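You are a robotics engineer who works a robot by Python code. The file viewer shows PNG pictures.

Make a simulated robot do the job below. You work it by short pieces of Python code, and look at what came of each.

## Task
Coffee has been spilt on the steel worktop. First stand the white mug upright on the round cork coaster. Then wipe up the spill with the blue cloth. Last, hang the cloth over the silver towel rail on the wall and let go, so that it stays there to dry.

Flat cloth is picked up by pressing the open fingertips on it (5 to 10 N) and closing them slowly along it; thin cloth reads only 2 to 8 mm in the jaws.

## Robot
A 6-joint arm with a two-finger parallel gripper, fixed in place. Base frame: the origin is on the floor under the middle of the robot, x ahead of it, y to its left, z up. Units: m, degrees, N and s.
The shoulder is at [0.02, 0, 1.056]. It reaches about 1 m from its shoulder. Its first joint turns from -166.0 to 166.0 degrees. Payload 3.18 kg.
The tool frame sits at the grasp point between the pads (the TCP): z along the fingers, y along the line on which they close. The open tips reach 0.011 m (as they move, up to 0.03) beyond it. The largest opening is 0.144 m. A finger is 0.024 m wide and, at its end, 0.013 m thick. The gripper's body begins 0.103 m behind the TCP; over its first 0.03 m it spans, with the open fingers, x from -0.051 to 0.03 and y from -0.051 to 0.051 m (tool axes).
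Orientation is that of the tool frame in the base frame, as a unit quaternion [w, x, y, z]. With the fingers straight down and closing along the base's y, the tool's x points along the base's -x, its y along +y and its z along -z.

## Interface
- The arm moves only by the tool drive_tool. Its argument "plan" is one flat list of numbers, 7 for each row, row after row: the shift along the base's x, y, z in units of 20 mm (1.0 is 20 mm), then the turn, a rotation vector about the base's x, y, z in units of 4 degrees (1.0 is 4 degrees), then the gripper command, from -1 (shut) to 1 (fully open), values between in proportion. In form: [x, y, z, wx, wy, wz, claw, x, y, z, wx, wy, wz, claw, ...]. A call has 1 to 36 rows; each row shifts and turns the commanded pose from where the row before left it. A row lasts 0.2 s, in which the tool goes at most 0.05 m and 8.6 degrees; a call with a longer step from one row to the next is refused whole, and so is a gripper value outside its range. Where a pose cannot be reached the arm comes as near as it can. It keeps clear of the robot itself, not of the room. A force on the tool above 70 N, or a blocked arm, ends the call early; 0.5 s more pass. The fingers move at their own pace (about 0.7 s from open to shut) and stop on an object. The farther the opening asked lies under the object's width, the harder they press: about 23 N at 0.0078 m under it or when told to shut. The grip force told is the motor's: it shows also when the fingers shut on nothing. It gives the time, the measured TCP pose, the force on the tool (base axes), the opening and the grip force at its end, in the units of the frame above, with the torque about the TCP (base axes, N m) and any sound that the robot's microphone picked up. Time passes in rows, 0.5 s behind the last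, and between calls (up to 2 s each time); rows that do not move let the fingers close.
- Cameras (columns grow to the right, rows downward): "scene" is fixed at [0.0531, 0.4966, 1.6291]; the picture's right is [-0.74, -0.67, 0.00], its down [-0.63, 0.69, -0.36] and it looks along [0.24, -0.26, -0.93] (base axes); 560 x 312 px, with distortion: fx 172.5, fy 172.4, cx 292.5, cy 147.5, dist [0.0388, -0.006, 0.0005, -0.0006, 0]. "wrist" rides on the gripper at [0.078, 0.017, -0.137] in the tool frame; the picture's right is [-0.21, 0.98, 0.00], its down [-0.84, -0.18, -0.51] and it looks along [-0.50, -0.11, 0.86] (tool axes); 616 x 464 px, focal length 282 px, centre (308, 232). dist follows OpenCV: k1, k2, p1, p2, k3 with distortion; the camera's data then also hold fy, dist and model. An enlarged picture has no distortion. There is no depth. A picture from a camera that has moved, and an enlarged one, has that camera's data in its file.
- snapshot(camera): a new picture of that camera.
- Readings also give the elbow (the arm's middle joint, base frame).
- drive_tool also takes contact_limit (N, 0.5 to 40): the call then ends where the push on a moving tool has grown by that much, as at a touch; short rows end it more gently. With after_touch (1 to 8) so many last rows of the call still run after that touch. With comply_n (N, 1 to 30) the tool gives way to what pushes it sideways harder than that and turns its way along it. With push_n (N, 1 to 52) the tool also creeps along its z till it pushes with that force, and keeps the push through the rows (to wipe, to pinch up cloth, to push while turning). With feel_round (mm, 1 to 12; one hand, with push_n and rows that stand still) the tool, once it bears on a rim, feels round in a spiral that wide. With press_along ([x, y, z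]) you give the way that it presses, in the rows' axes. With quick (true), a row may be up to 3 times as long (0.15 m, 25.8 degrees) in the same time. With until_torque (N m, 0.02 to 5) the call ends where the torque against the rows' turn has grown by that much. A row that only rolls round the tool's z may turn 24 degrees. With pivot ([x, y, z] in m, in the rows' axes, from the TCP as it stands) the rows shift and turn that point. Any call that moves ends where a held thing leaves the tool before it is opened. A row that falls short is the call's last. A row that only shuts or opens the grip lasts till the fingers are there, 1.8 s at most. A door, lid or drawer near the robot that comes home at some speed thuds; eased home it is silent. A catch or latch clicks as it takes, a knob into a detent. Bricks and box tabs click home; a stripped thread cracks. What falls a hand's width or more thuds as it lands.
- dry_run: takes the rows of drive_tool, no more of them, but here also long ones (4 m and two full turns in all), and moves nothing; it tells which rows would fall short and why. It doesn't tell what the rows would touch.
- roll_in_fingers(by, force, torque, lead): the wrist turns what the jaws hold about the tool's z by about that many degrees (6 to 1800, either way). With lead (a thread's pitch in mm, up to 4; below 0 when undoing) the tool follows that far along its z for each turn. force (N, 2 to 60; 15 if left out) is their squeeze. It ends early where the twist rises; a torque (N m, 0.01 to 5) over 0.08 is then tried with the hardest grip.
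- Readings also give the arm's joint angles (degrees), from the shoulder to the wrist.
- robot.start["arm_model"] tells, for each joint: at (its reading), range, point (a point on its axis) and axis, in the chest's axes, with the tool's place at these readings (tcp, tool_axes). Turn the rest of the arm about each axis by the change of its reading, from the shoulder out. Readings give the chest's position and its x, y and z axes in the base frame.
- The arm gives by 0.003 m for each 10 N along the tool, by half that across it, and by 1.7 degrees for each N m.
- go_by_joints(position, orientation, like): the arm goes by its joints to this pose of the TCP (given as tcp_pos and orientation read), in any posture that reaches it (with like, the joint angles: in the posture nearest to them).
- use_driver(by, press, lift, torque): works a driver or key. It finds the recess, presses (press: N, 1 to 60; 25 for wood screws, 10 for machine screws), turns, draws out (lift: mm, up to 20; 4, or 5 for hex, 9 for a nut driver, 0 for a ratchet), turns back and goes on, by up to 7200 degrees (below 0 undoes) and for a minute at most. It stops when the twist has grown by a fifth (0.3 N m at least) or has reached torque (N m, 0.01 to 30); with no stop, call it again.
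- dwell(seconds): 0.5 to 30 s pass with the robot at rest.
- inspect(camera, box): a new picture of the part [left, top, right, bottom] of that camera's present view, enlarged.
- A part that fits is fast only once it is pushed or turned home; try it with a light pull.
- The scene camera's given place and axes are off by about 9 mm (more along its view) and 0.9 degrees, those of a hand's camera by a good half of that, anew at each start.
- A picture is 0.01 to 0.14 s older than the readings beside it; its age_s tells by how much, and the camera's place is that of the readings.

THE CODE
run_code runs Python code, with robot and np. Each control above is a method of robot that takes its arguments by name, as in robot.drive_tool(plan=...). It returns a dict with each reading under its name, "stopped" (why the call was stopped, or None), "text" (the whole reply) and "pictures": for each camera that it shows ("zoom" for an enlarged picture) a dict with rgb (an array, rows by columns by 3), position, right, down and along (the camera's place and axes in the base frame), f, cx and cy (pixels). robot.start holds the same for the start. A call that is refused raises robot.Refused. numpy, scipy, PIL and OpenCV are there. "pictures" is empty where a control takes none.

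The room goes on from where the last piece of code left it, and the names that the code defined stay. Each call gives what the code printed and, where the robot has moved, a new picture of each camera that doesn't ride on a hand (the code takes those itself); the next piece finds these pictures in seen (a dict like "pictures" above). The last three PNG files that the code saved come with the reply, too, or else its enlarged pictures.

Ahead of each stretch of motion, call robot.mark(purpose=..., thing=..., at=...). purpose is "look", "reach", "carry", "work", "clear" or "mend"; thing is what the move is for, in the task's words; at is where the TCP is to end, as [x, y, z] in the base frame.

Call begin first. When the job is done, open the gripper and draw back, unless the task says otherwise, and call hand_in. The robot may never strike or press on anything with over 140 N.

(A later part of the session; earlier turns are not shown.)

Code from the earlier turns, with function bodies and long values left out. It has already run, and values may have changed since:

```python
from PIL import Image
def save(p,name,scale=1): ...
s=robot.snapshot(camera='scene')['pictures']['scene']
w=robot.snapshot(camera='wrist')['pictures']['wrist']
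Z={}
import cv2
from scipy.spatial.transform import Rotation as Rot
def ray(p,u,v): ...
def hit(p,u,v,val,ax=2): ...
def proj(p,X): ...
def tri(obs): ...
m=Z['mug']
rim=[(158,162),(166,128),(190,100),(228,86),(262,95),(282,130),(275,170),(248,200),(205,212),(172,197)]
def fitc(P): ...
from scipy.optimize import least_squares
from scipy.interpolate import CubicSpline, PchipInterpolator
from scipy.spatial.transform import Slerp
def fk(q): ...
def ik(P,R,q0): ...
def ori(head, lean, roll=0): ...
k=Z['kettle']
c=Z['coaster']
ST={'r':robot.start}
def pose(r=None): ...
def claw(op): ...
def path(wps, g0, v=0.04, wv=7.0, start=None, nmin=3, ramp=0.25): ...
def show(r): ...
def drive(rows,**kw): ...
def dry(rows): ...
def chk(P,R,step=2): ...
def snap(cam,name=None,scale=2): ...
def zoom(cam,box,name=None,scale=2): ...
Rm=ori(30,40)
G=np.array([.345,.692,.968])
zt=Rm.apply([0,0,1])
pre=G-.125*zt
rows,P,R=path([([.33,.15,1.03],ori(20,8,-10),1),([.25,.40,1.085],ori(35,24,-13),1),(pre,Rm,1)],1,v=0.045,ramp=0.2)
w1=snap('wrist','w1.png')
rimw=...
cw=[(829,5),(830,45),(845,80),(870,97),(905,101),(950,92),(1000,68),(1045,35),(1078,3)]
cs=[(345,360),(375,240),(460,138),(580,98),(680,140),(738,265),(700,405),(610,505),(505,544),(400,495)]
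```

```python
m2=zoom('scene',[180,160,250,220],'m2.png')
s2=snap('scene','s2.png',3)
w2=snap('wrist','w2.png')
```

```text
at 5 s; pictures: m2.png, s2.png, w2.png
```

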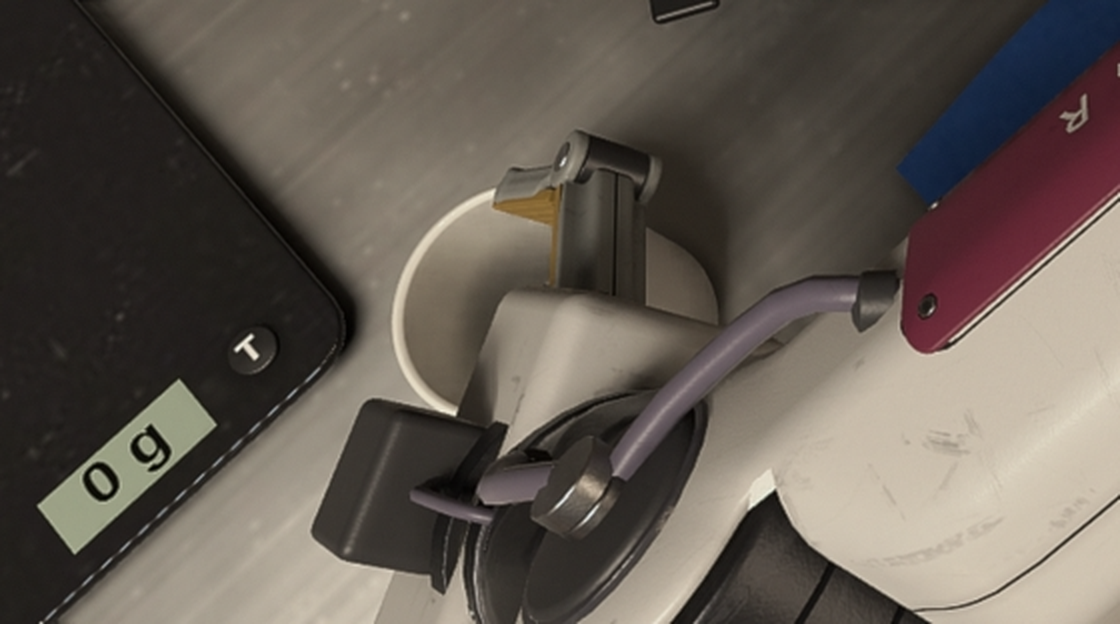

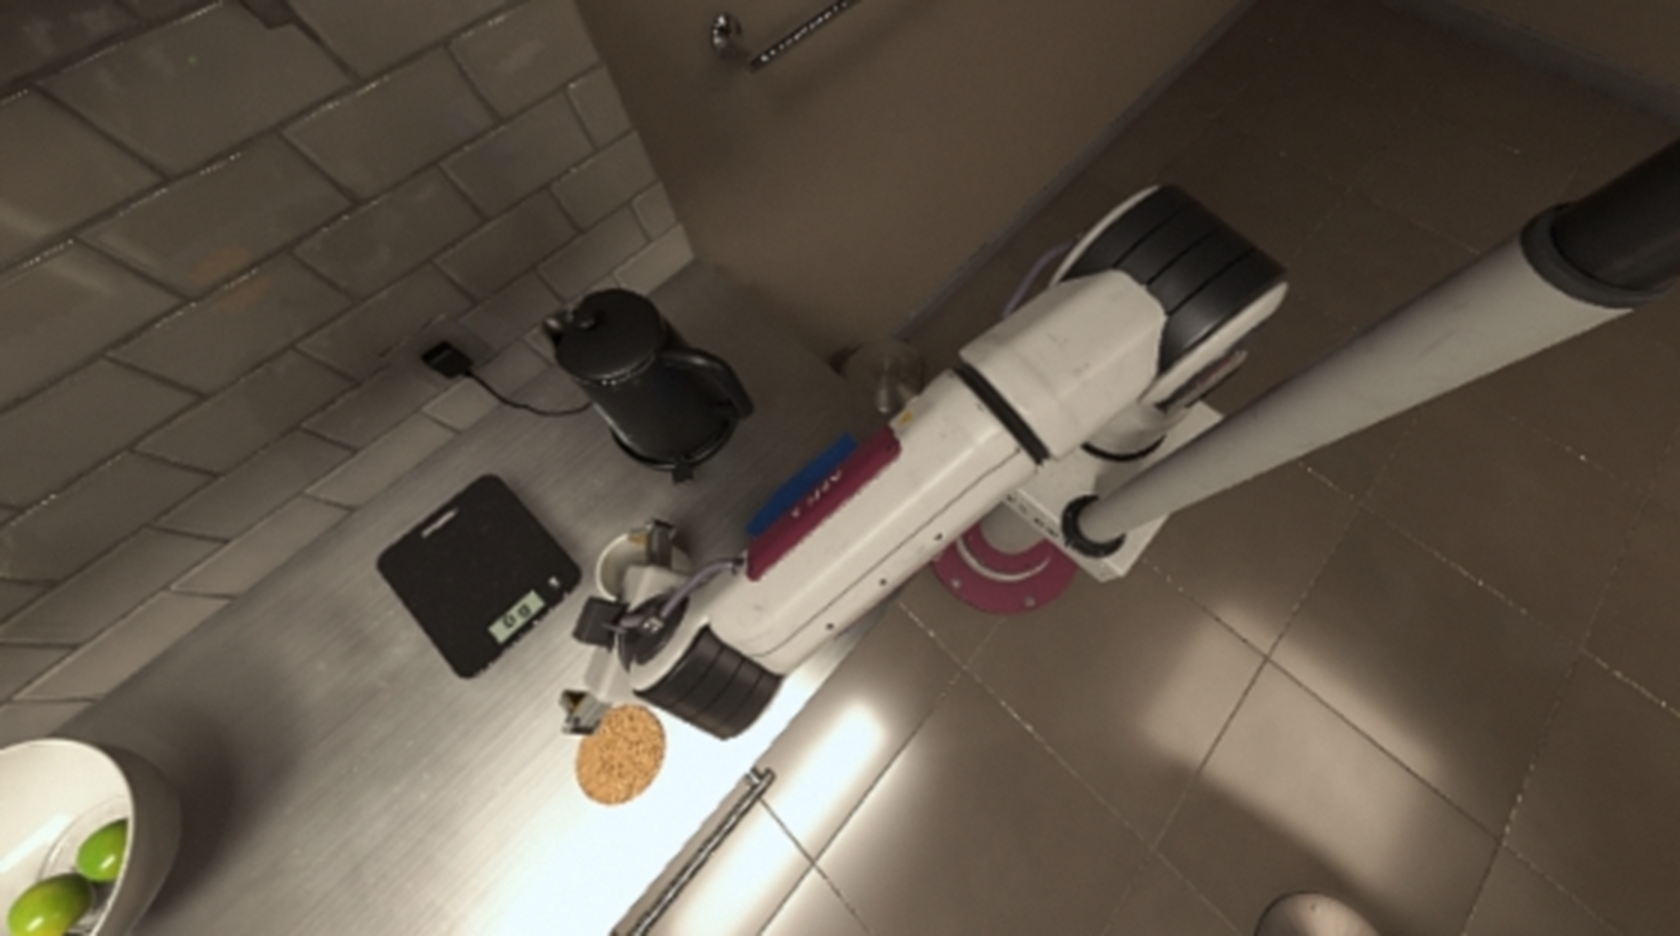

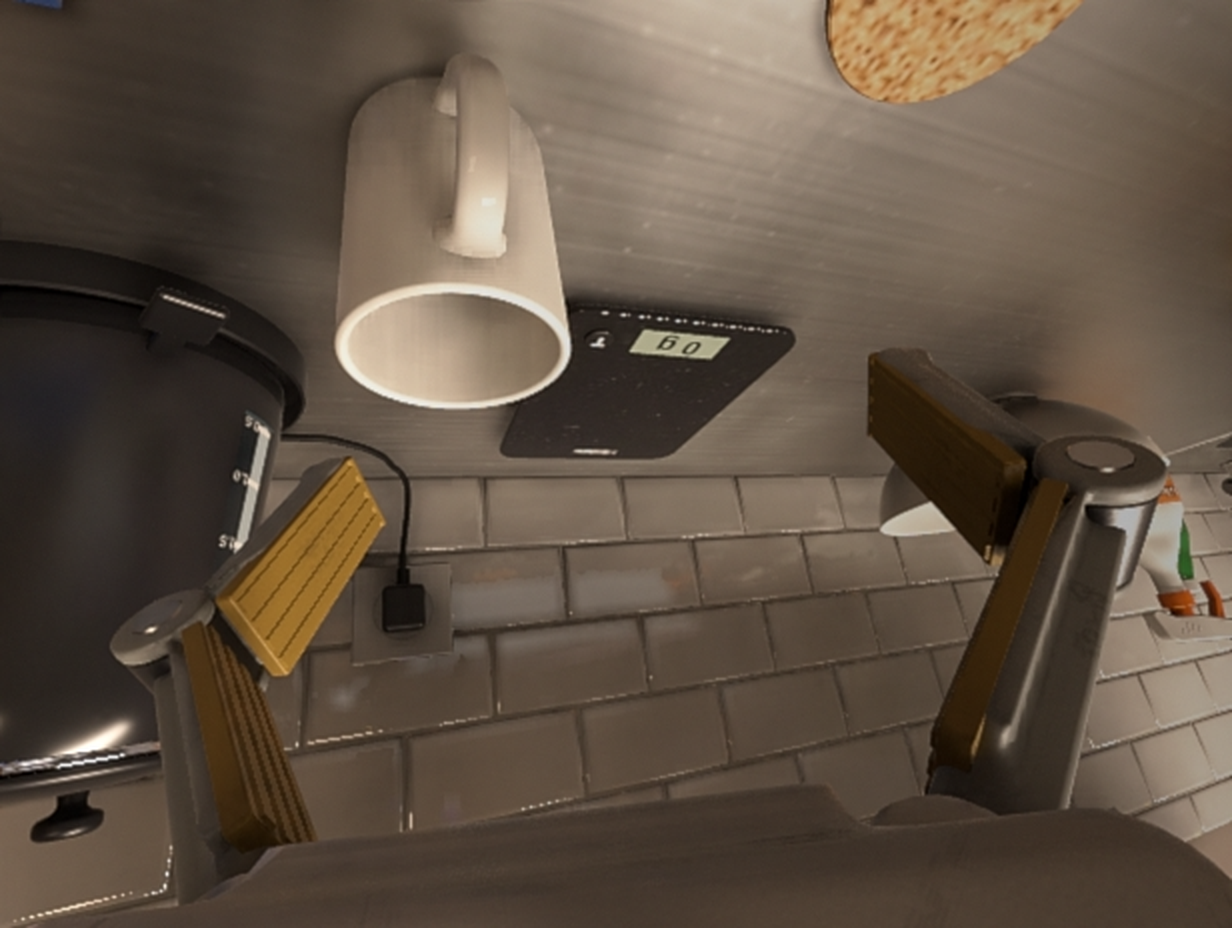

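```python
f2=zoom('scene',[168,222,224,253],'f2.png')
Image.fromarray(Z['rail']['rgb']).crop((290,190,440,312)).resize((150*7,122*7),Image.BICUBIC).save('f0.png')
wz=zoom('wrist',[240,135,410,240],'wz.png')
```

```text
at 5 s; pictures: f2.png, f0.png, wz.png
```

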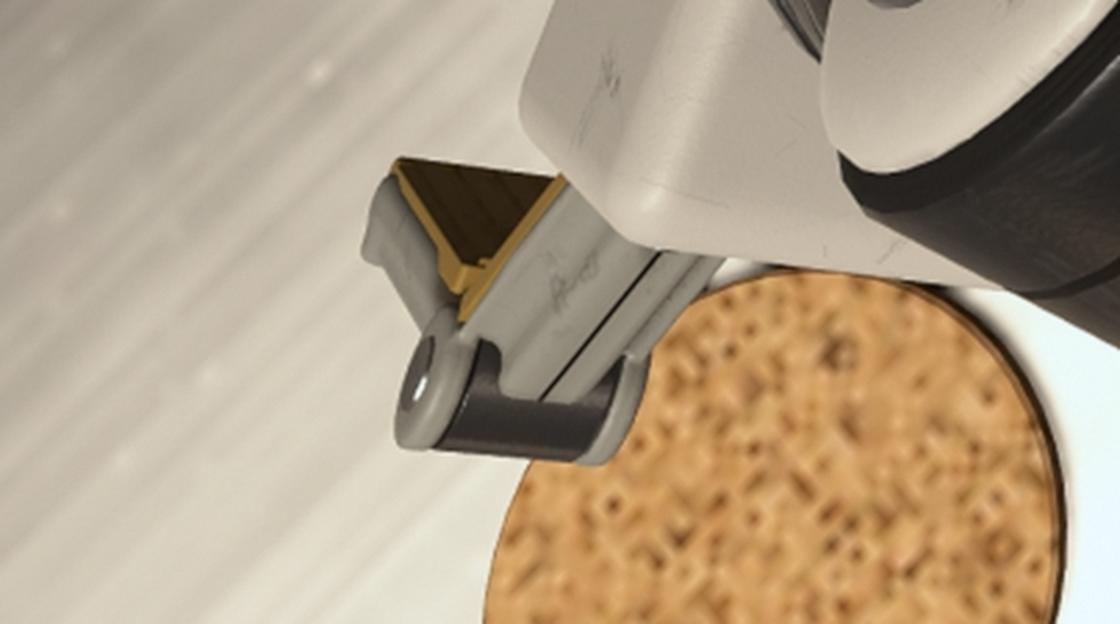

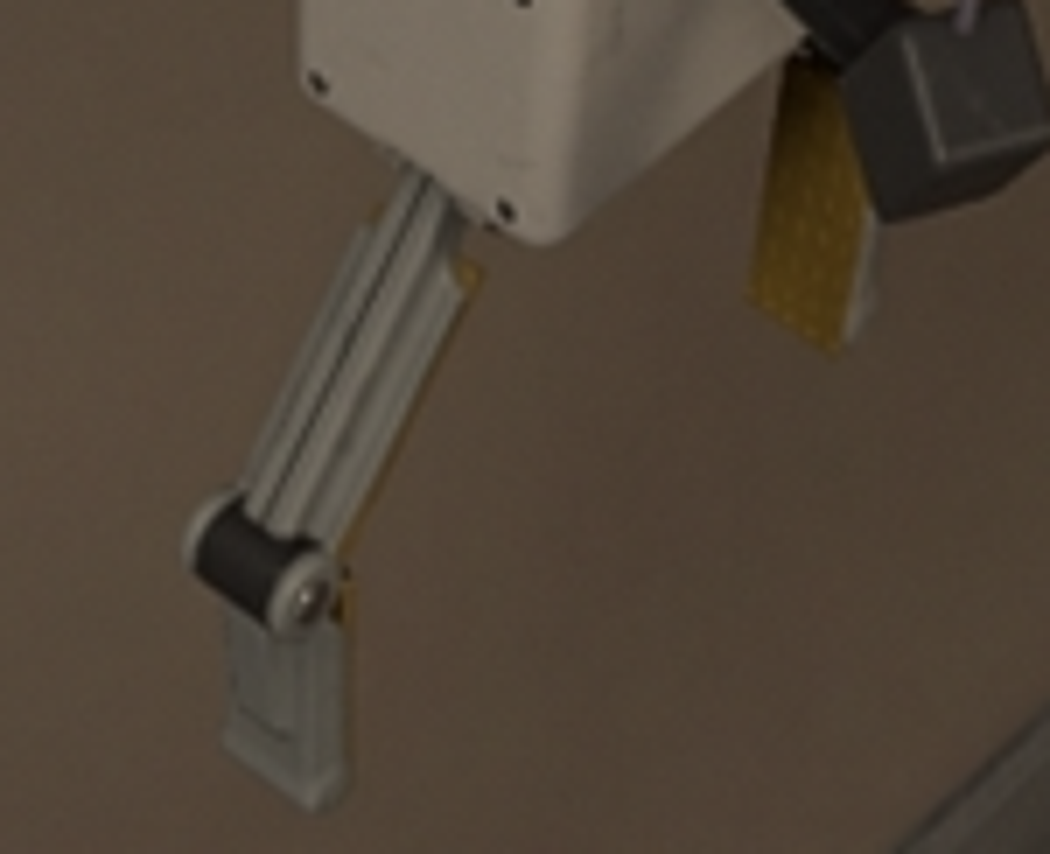

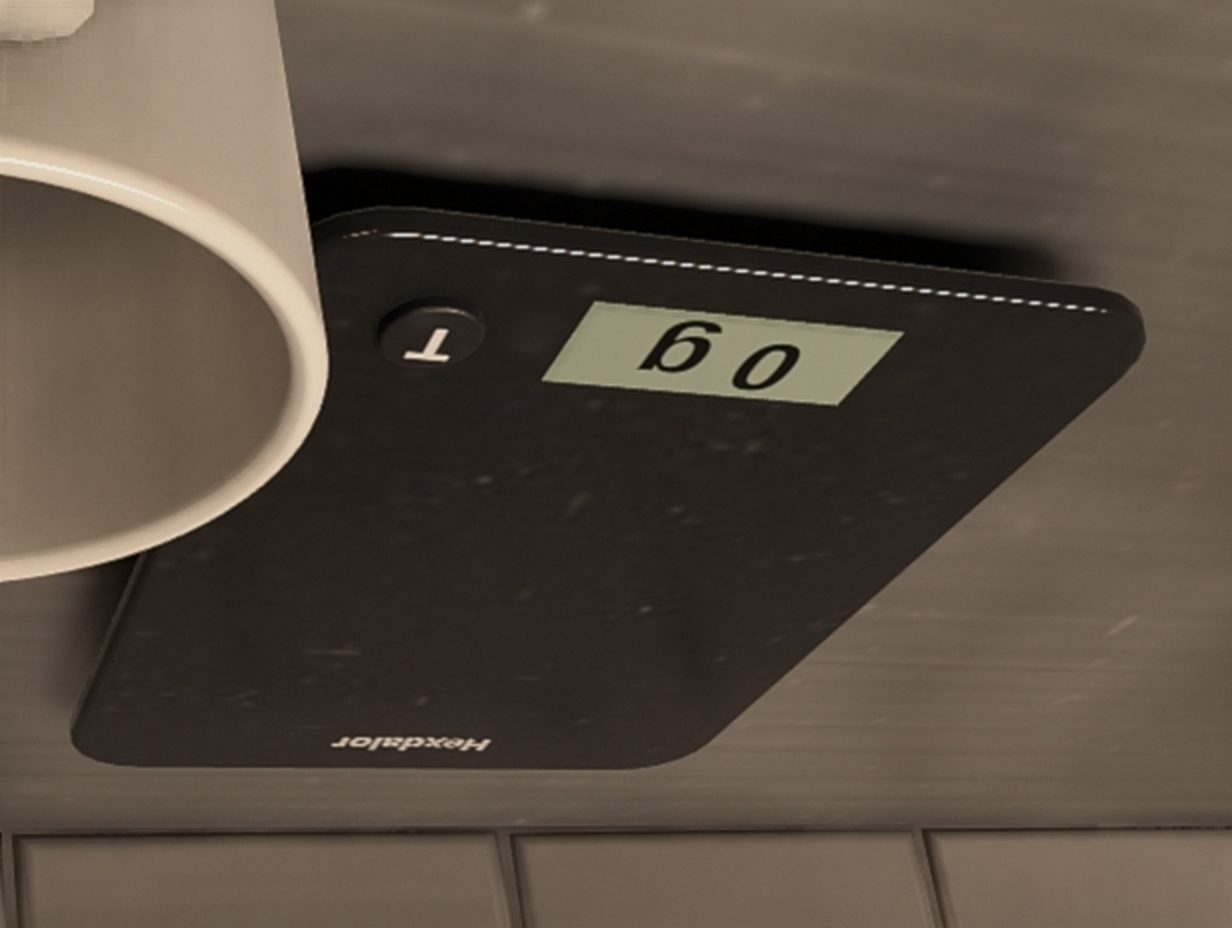

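```python
T0=pose(robot.start);T1=pose()
w['T']=T0;w1['T']=T1;w2['T']=T1;wz['T']=T1
def corr(p,cal=None):
    cal=CAL if cal is None else cal
    q=dict(p)
    if 'T' in p:
        Rt=p['T'][1];dt=Rt.apply(cal[6:9]);dR=Rot.from_rotvec(Rt.apply(cal[9:12]))
    else:
        dt=cal[0:3];dR=Rot.from_rotvec(cal[3:6])
    q['position']=p['position']+dt
    for a in('right','down','along'): q[a]=dR.apply(p[a])
    return q
h=lambda p,u,v:(p,u/2,v/2)
PTS={'d1':[h(wz,595,302),h(m2,217,424)],'d2':[h(wz,904,333),h(m2,74,554)],'d3':[h(wz,838,405),h(m2,37,506)],'d4':[h(wz,542,380),h(m2,180,378)],
'T':[h(wz,427,357),h(m2,245,343)],'knob':[h(w1,67,824),h(k,411,157)],'plug':[h(w1,404,610),h(k,85,258)],'switch':[h(w1,193,303),h(k,647,559)],
'cloth':[h(w1,62,9),(Z['cloth'],175,134)],'socket':[h(w1,353,665),h(k,88,149)],'logo':[h(wz,411,744),(s,440/3,522/3)]}
names=list(PTS)
rim2=[(492,188),(450,207),(415,245),(396,290),(392,335),(402,372),(425,401)]
# tool points: kind, signs, obs, pose
TP=[('pad',(1,-1),h(w1,349,457),T1),('pad',(-1,-1),h(w1,385,521),T1),('pad',(1,1),h(w1,868,355),T1),('pad',(-1,1),h(w1,868,432),T1),
('pin',(1,-1),h(w1,157,614),T1),('pin',(1,1),h(w1,1100,457),T1),
('pad',(-1,-1),h(m2,493,208),T1),('pin',(-1,-1),h(m2,565,158),T1),('pad',(-1,1),h(f2,398,157),T1),('pin',(-1,1),h(f2,418,375),T1),
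('pin',(1,1),(Z['rail'],290+310/7,190+600/7),T0),('pad',(1,-1),(Z['rail'],290+832/7,190+358/7),T0),('pad',(-1,-1),(Z['rail'],290+750/7,190+300/7),T0)]
def res(x):
    cal=x[:12];r=[cal[:3]/.007,cal[3:6]/np.radians(.7),cal[6:9]/.004,cal[9:12]/np.radians(.4)]
    pad=x[12:15];pin=x[15:18];mg=x[18:22];co=x[22:26]
    r.append((pad-[.011,.0718,.011])/[.001,.0005,.001])
    def ang(o,X,sg):
        p=corr(o[0],cal);oo,d=ray(p,o[1],o[2]);v=X-oo;return np.cross(v/np.linalg.norm(v),d)/sg
    for kind,sg,o,T in TP:
        X=T[0]+T[1].apply((pad if kind=='pad' else pin)*[sg[0],sg[1],1]);r.append(ang(o,X,.005 if 'T' in o[0] else .002))
    for i,n in enumerate(names):
        for o in PTS[n]: r.append(ang(o,x[26+3*i:29+3*i],.0015 if n[0] in 'dT' else .004))
    for C,obs in ((mg,[(w1,rimw),(m2,rim2)]),(co,[(w1,cw),(c,cs)])):
        for p,L in obs:
            pc=corr(p,cal);r.append([(np.linalg.norm(hit(pc,u/2,v/2,C[2])[:2]-C[:2])-C[3])/.0012 for u,v in L])
    return np.concatenate(r)
x0=np.r_[np.zeros(12),.011,.0718,.011,.014,.085,-.035,.33,.62,1,.042,.2,.79,.91,.05,np.concatenate([tri(PTS[n])[0] for n in names])]
so=least_squares(res,x0,loss='soft_l1',x_scale=.01);x=so.x;CAL=x[:12]
sd=np.sqrt(np.diag(np.linalg.inv(so.jac.T@so.jac)))
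print(so.cost,CAL[:3],np.degrees(CAL[3:6]),CAL[6:9],np.degrees(CAL[9:12]));print('pad,pin',x[12:18]);print('mug',x[18:22],sd[18:22]);print('coaster',x[22:26],sd[22:26])
for i,n in enumerate(names):print(n,x[26+3*i:29+3*i])
W=corr(w1)
print('handle root',[hit(W,472/2,243/2,z) for z in (.98,.985,.99)],'base',[hit(W,420/2,77/2,z) for z in (.9,.91,.92)])
print('switch corners',tri([(W,160/2,288/2),(corr(k),670/2,556/2)]),tri([(W,230/2,313/2),(corr(k),625/2,566/2)]))
```

```text
8.382328153262765 [ 0.0031 -0.0023 -0.0126] [-0.2088 -0.3327  0.2828] [-0.005   0.0036  0.0079] [ 0.009   0.3193 -0.0566]
pad,pin [ 0.0114  0.0721  0.0106  0.0122  0.0865 -0.0493]
mug [0.3227 0.6229 1.0041 0.0402] [0.0015 0.0008 0.0015 0.0005]
coaster [0.2001 0.7799 0.9147 0.0492] [0.0018 0.0024 0.0033 0.0006]
d1 [0.3997 0.7406 0.9276]
d2 [0.3999 0.8008 0.9273]
d3 [0.4237 0.8008 0.9273]
d4 [0.4235 0.7406 0.9276]
T [0.4148 0.7158 0.9309]
knob [0.5058 0.4665 1.1464]
plug [0.6813 0.6118 1.0398]
switch [0.384  0.5227 0.9488]
cloth [0.2944 0.5086 0.912 ]
socket [0.6933 0.5709 1.0799]
logo [0.5877 0.7706 0.9271]
handle root [array([0.2919, 0.6242, 0.98  ]), array([0.2865, 0.6233, 0.985 ]), array([0.2811, 0.6224, 0.99  ])] base [array([0.2971, 0.6093, 0.9   ]), array([0.29  , 0.6089, 0.91  ]), array([0.283 , 0.6084, 0.92  ])]
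switch corners (array([0.3766, 0.5134, 0.9483]), [np.float64(0.00010818552057833396), np.float64(0.00010818552057817038)]) (array([0.3909, 0.5341, 0.9473]), [np.float64(8.764307387153961e-05), np.float64(8.764307387147975e-05)])
at 5 s; pictures: none, as the robot has not moved
```

```python
MUG=x[18:22].copy();CO=x[22:26].copy()
def snap(cam,name=None,scale=2):
    p=robot.snapshot(camera=cam)['pictures'][cam]
    if cam=='wrist': p['T']=pose()
    if name: save(p,name,scale)
    return p
def zoom(cam,box,name=None,scale=2):
    p=robot.inspect(camera=cam,box=[int(x) for x in box])['pictures']['zoom']
    if cam=='wrist': p['T']=pose()
    if name: save(p,name,scale)
    return p
G=np.array([MUG[0],MUG[1],.974])
rows,P,R=path([(G-.092*zt,Rm,claw(.125)),(G,Rm,claw(.12))],1,v=0.02,ramp=0.25)
chk(P,R)
robot.mark(purpose='reach',thing='white mug',at=[float(x) for x in G])
r=drive(rows)
w3=snap('wrist','w3.png')
W=corr(w3)
im=np.array(Image.open('w3.png'))
for a in np.linspace(0,2*np.pi,40):
    u,v=proj(W,[MUG[0]+MUG[3]*np.cos(a),MUG[1]+MUG[3]*np.sin(a),MUG[2]])*2;cv2.circle(im,(int(u),int(v)),2,(0,255,0),-1)
Image.fromarray(im).save('w3.png')
```

```text
0 [0.2741 0.6529 1.0645] [-79.4  33.9   0.   78.5 -41.8  47.3  73.2] 0.0
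2 [0.2727 0.6335 1.062 ] [-79.2  31.2   0.   83.7 -43.3  45.3  75.3] 0.0
4 [0.2715 0.5971 1.0502] [-78.6  26.8   0.   93.3 -47.1  41.2  80. ] 0.0
6 [0.2759 0.5939 1.0317] [-78.   27.7   0.   95.3 -49.5  38.9  82.8] 0.0
8 [0.297  0.6021 1.0033] [-76.   31.3   0.   94.5 -52.   35.9  84.4] 0.0
10 [0.3196 0.6198 0.9775] [-74.2  36.1   0.   90.6 -52.9  34.2  84.2] 0.0
11 [0.3227 0.6229 0.974 ] [-74.   36.8   0.   89.9 -52.9  34.   84. ] 0.0
{'time': 7.4, 'tcp_pos': [0.3243, 0.6221, 0.9728], 'orientation': [0.329, -0.245, 0.908, 0.09], 'contact_force': [-0.7, 0.6, 0.3], 'torque': [0.04, 0.0, 0.02], 'opening': 0.1205, 'grip_force': 0.0, 'joint angles': [-73.6, 36.8, 0.0, 90.1, -52.6, 33.4, 83.5], 'stopped': None}
at 7 s; pictures: scene, w3.png
```

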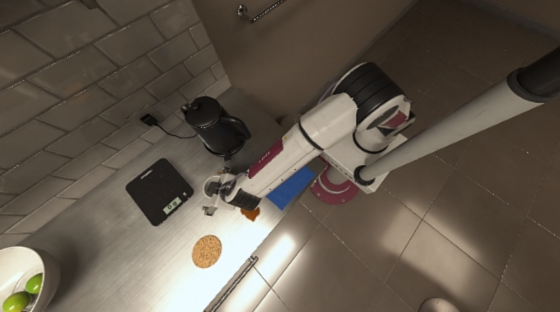

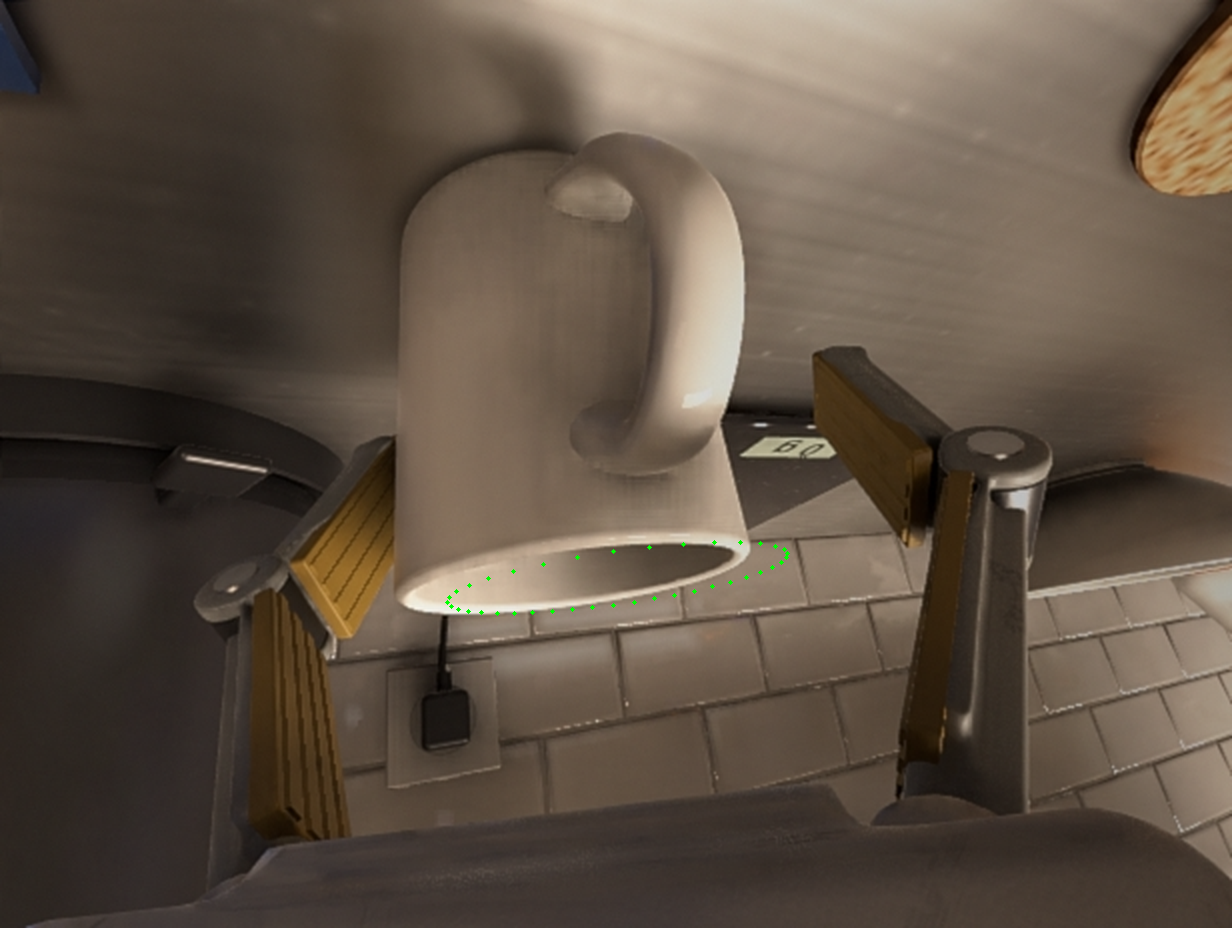

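```python
W=corr(w3)
for i,n in enumerate(names):print(n,proj(W,x[26+3*i:29+3*i])*2)
w4=snap('wrist','w4.png')
m3=zoom('scene',[185,165,255,215],'m3.png')
print(w3['position'],w4['position'])
im=np.array(Image.open('m3.png'))
for a in np.linspace(0,2*np.pi,40):
    u,v=proj(corr(m3),[MUG[0]+MUG[3]*np.cos(a),MUG[1]+MUG[3]*np.sin(a),MUG[2]])*2;cv2.circle(im,(int(u),int(v)),2,(0,255,0),-1)
Image.fromarray(im).save('m3.png')
```

```text
d1 [764.396  439.0606]
d2 [858.1192 441.3692]
d3 [827.6874 458.6542]
d4 [737.8484 457.7305]
T [706.2617 456.6458]
knob [  39.8547 1159.2314]
plug [442.3034 722.3533]
switch [216.5694 464.5787]
cloth [20.3921 89.4944]
socket [383.668  791.4903]
logo [657.8301 536.7615]
[0.1885 0.5621 1.0272] [0.1885 0.5621 1.0272]
at 7 s; pictures: w4.png, m3.png
```

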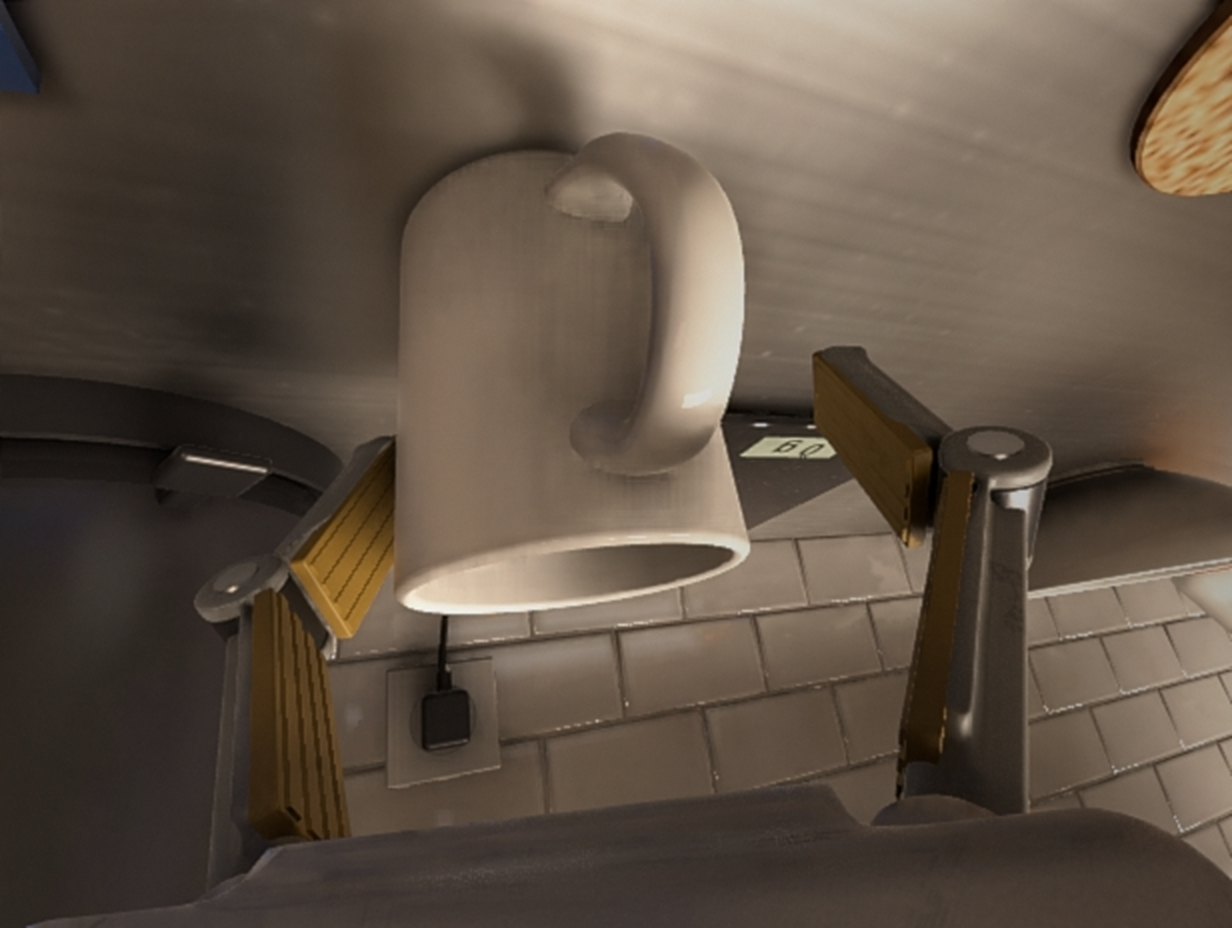

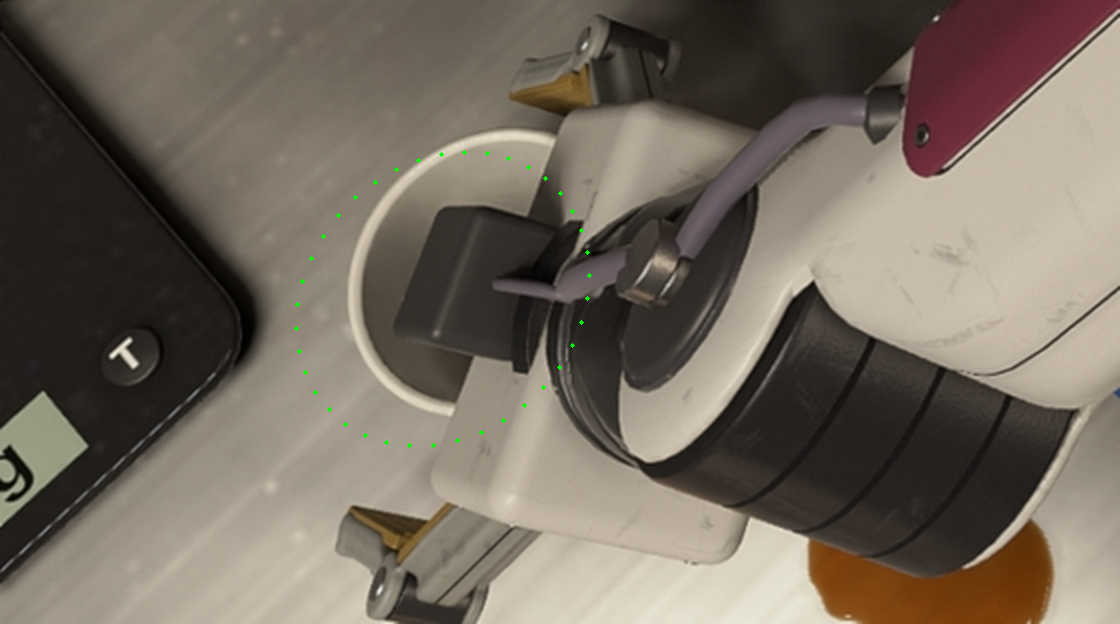

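```python
rim3=[(555,132),(510,128),(460,139),(410,168),(370,215),(349,280),(355,340),(390,390),(450,415)]
print(fitc([hit(corr(m3),u/2,v/2,MUG[2]) for u,v in rim3]))
r=robot.dwell(seconds=0.5);ST['r']=r;show(r)
m4=zoom('scene',[185,165,255,215],'m4.png')
w5=snap('wrist','w5.png')
```

```text
(array([0.3185, 0.6089]), np.float64(0.03996675710585632), np.float64(0.00017198531634964943))
{'time': 7.9, 'tcp_pos': [0.3242, 0.6221, 0.9727], 'orientation': [0.329, -0.245, 0.908, 0.091], 'contact_force': [0.3, -0.3, 0.6], 'torque': [0.01, -0.02, 0.02], 'opening': 0.1205, 'grip_force': 0.0, 'joint angles': [-73.6, 36.8, 0.0, 90.1, -52.8, 33.4, 83.7], 'stopped': None}
['mean force: [-0.11, 0.09, 0.39]']
at 8 s; pictures: scene, m4.png, w5.png
```

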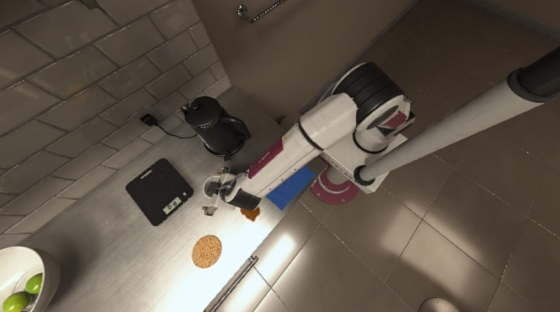

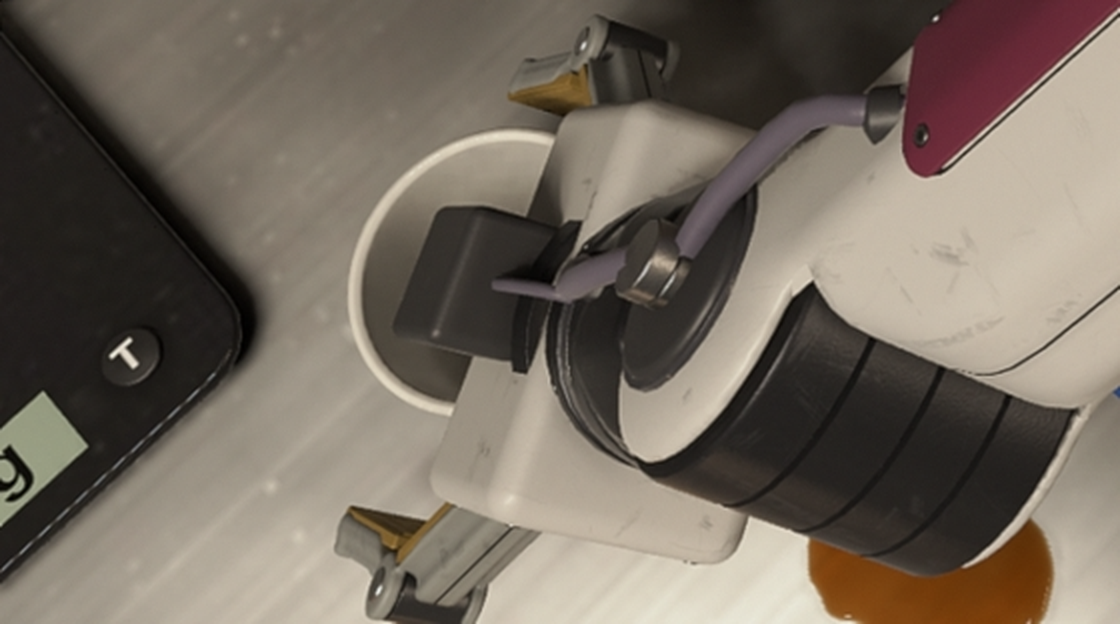

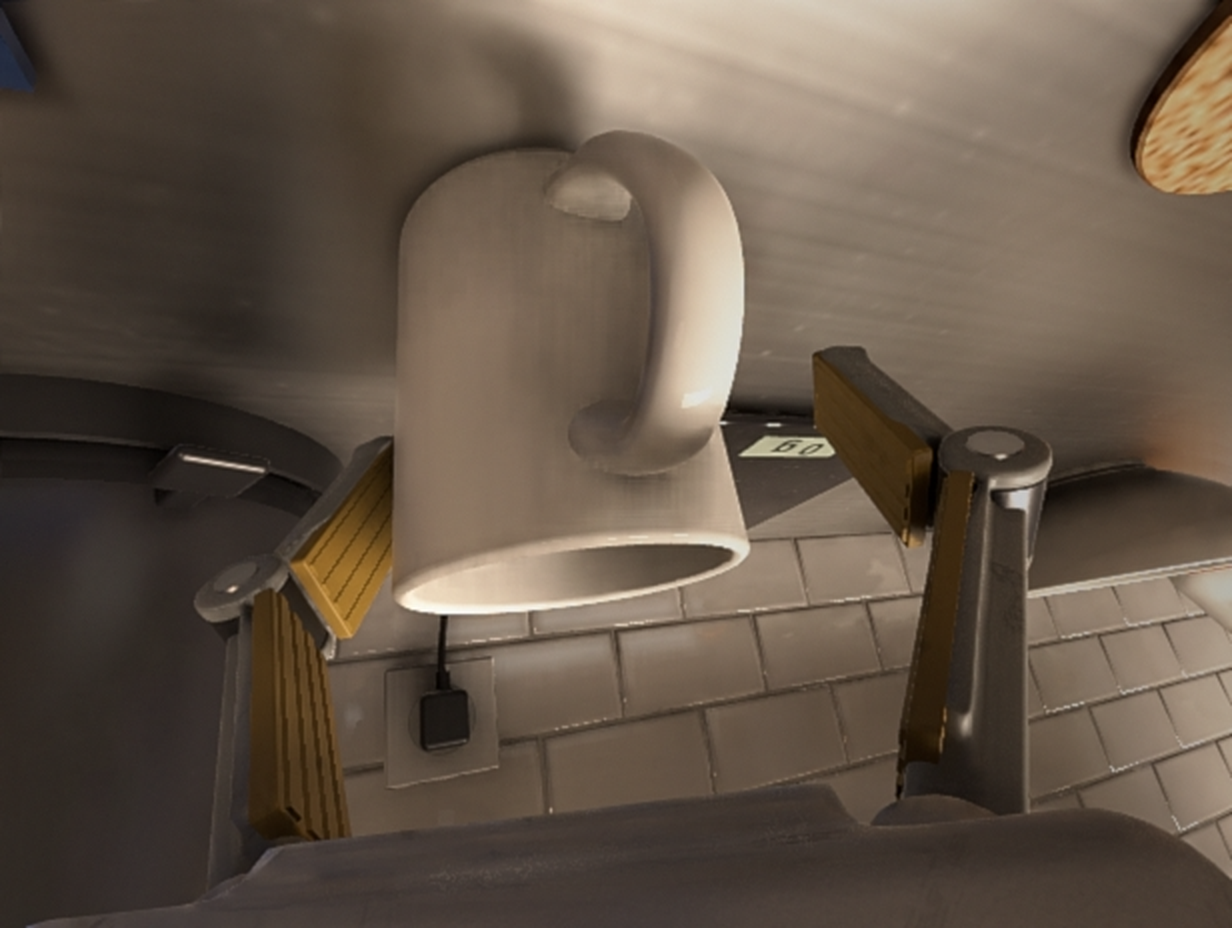

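```python
MUG[:2]=[.3185,.6089]
G=np.array([.3185,.6089,.9727])
robot.mark(purpose='reach',thing='white mug',at=[float(x) for x in G])
rows,P,R=path([(G,Rm,claw(.105))],claw(.12),v=0.01)
rows=np.vstack([rows,[0,0,0,0,0,0,claw(.09)],[0,0,0,0,0,0,-1]])
r=drive(rows)
w6=snap('wrist','w6.png');m5=zoom('scene',[185,165,255,215],'m5.png')
```

```text
{'time': 10.3, 'tcp_pos': [0.3186, 0.6087, 0.9728], 'orientation': [0.33, -0.242, 0.908, 0.086], 'contact_force': [1.0, -0.2, 0.1], 'torque': [0.01, 0.02, 0.0], 'opening': 0.0764, 'grip_force': 22.3, 'joint angles': [-74.0, 35.2, 0.0, 93.2, -55.0, 33.3, 86.6], 'stopped': None}
['mean force: [0.08, 0.34, 0.03]']
at 10 s; pictures: scene, w6.png, m5.png
```

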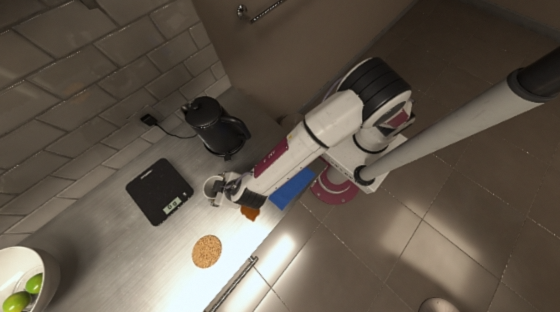

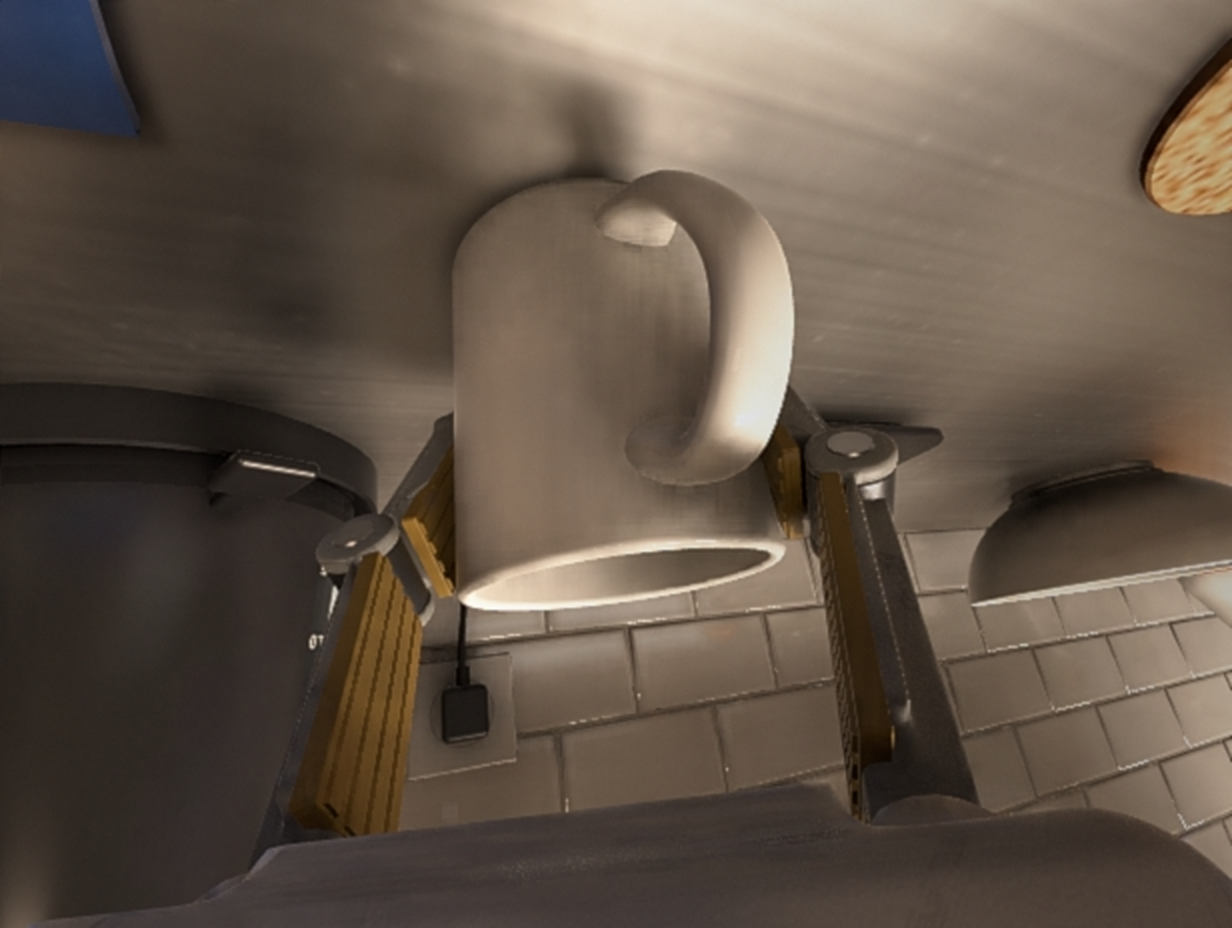

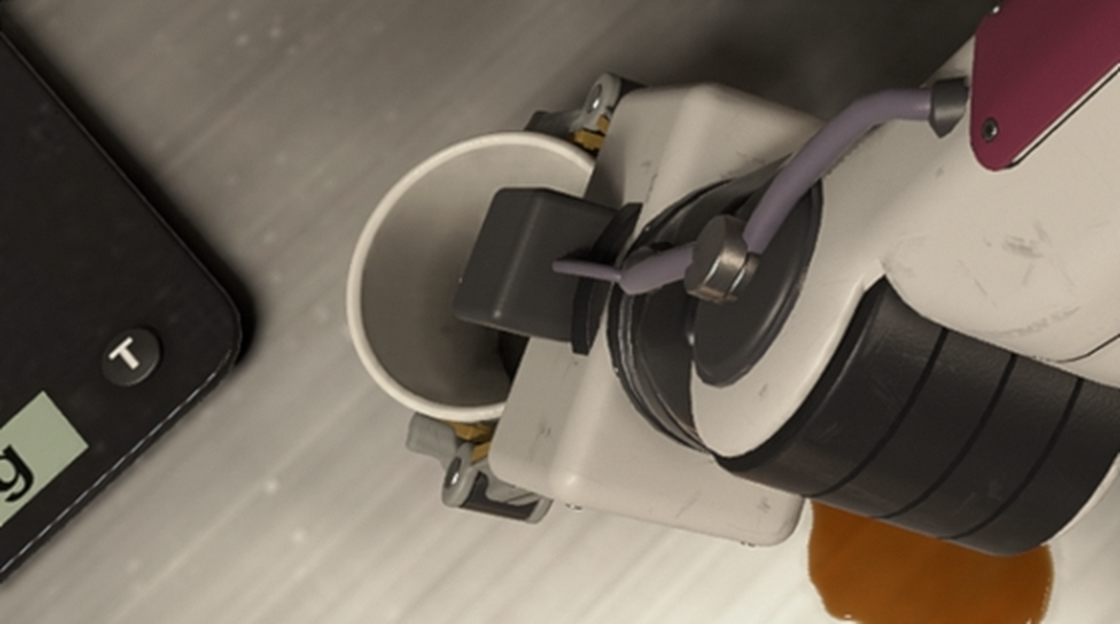

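```python
Rc=ori(56,40);C=np.array([CO[0],CO[1],.9728+.006])
robot.mark(purpose='carry',thing='white mug onto the cork coaster',at=[float(x) for x in C])
rows,P,R=path([(G+[-.004,.006,.03],ori(31,40),-1),((G+C)/2+[0,0,.05],ori(44,40),-1),(C+[.003,-.005,.035],ori(55,40),-1),(C+[0,0,.014],Rc,-1)],-1,v=0.025,ramp=0.25)
chk(P,R,3)
r=drive(rows)
w7=snap('wrist','w7.png');m6=zoom('scene',[165,225,245,285],'m6.png')
```

```text
0 [0.3186 0.6087 0.9728] [-74.   35.2   0.   93.2 -54.7  33.4  86.4] 0.0
3 [0.3146 0.6148 1.0026] [-74.3  33.2   0.   91.1 -50.   35.1  80.1] 0.0
6 [0.2774 0.6685 1.0236] [-77.2  35.3   0.   83.4 -42.2  35.1  66.5] 0.0
9 [0.2313 0.7342 1.0237] [-80.8  41.5   0.   71.8 -34.9  36.5  54.9] 0.0
12 [0.2017 0.7773 1.0084] [-82.4  47.    0.   63.8 -29.7  36.2  46.1] 0.0
14 [0.2001 0.7799 0.9928] [-82.5  48.1   0.   64.5 -30.5  34.4  46.8] 0.0
{'time': 13.5, 'tcp_pos': [0.2003, 0.7816, 0.9938], 'orientation': [0.303, -0.442, 0.828, 0.163], 'contact_force': [-0.2, -1.3, -3.1], 'torque': [-0.03, -0.03, 0.0], 'opening': 0.0764, 'grip_force': 22.9, 'joint angles': [-82.4, 48.1, 0.0, 64.6, -30.3, 33.9, 46.5], 'stopped': None}
at 14 s; pictures: scene, w7.png, m6.png
```

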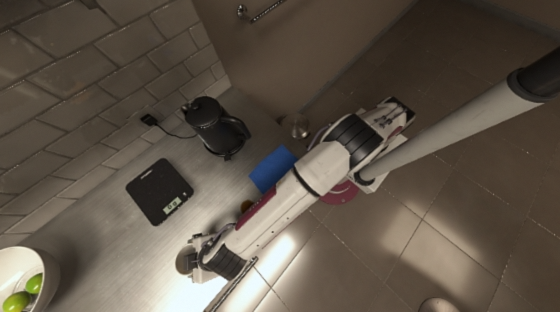

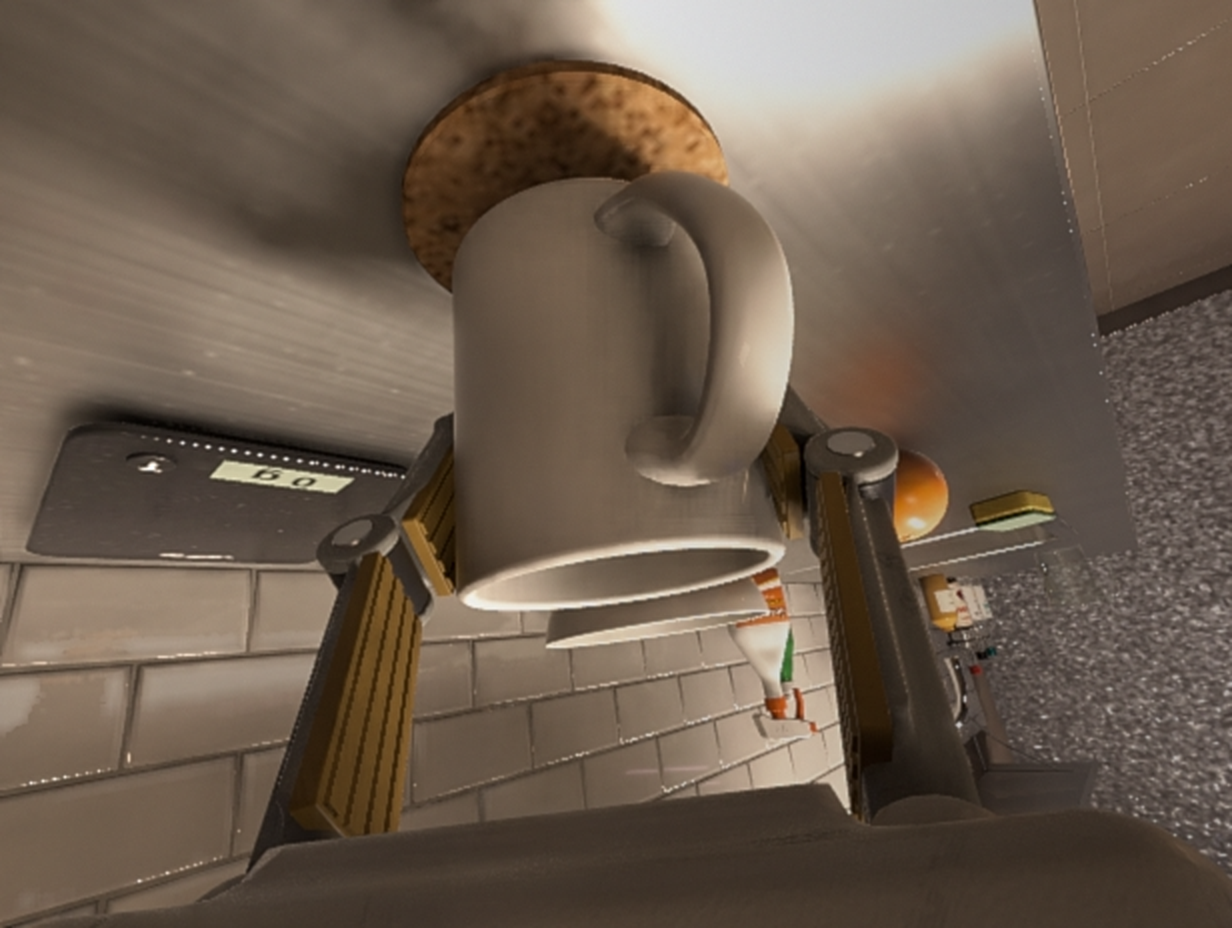

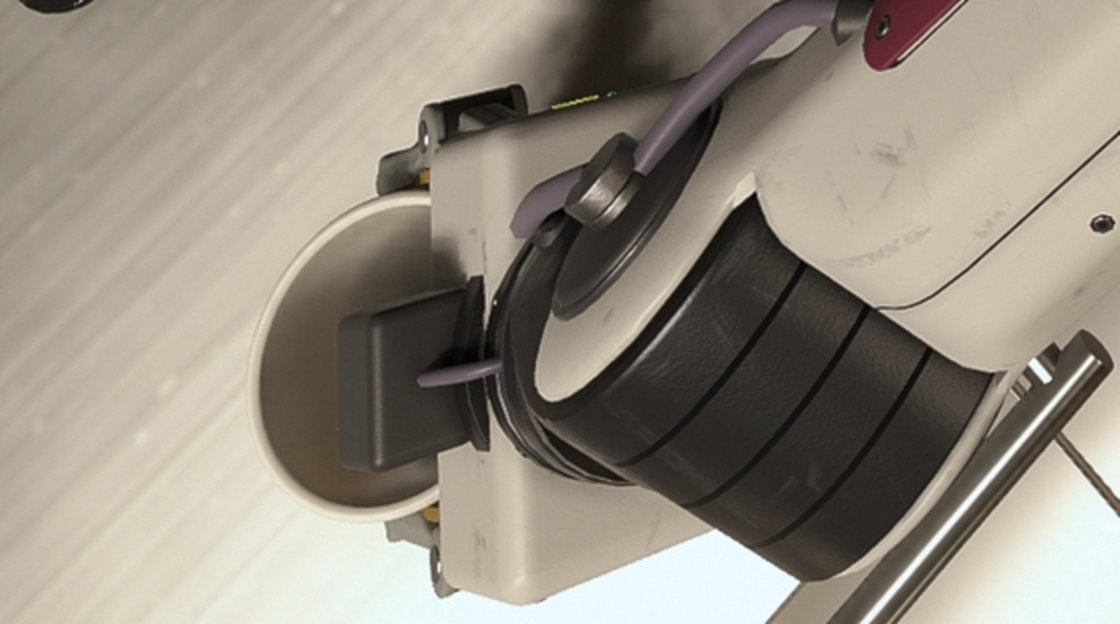

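```python
W=corr(w7)
cw2=[(448,290),(420,260),(404,205),(415,158),(455,105),(515,74),(570,68),(630,77),(685,105),(718,145),(727,180)]
for z in (.912,.915,.918): print(z,fitc([hit(W,u/2,v/2,z) for u,v in cw2]))
cc=fitc([hit(W,u/2,v/2,.915) for u,v in cw2])[0]
assert np.linalg.norm(cc-CO[:2])<.006
tgt=np.r_[(cc+CO[:2])/2,.9728+.007]
P0,Rr=pose();d=(tgt-P0)/4
rows=[[*(d/.02),0,0,0,-1]]*4+[[0,0,-.075,0,0,0,-1]]*7
r=drive(rows,contact_limit=3.0)
w8=snap('wrist','w8.png')
```

```text
0.912 (array([0.1988, 0.7812]), np.float64(0.049115794702408656), np.float64(0.000397822866324373))
0.915 (array([0.1967, 0.7788]), np.float64(0.047987905547789096), np.float64(0.0003886873102552045))
0.918 (array([0.1946, 0.7764]), np.float64(0.04686001639317236), np.float64(0.00037955175418607926))
{'time': 15.5, 'tcp_pos': [0.198, 0.7782, 0.9795], 'orientation': [0.302, -0.443, 0.829, 0.161], 'contact_force': [0.2, 0.2, -1.2], 'torque': [0.0, -0.01, -0.03], 'opening': 0.0764, 'grip_force': 23.0, 'joint angles': [-82.6, 48.3, 0.0, 66.5, -32.2, 32.3, 48.8], 'stopped': "stopped in row 8: the force on the tool changed by as much as was asked; the commanded pose now lies on the row's line, as far along as the tool got"}
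["stopped in row 8: the force on the tool changed by as much as was asked; the commanded pose now lies on the row's line, as far along as the tool got"]
at 16 s; pictures: scene, w8.png
```

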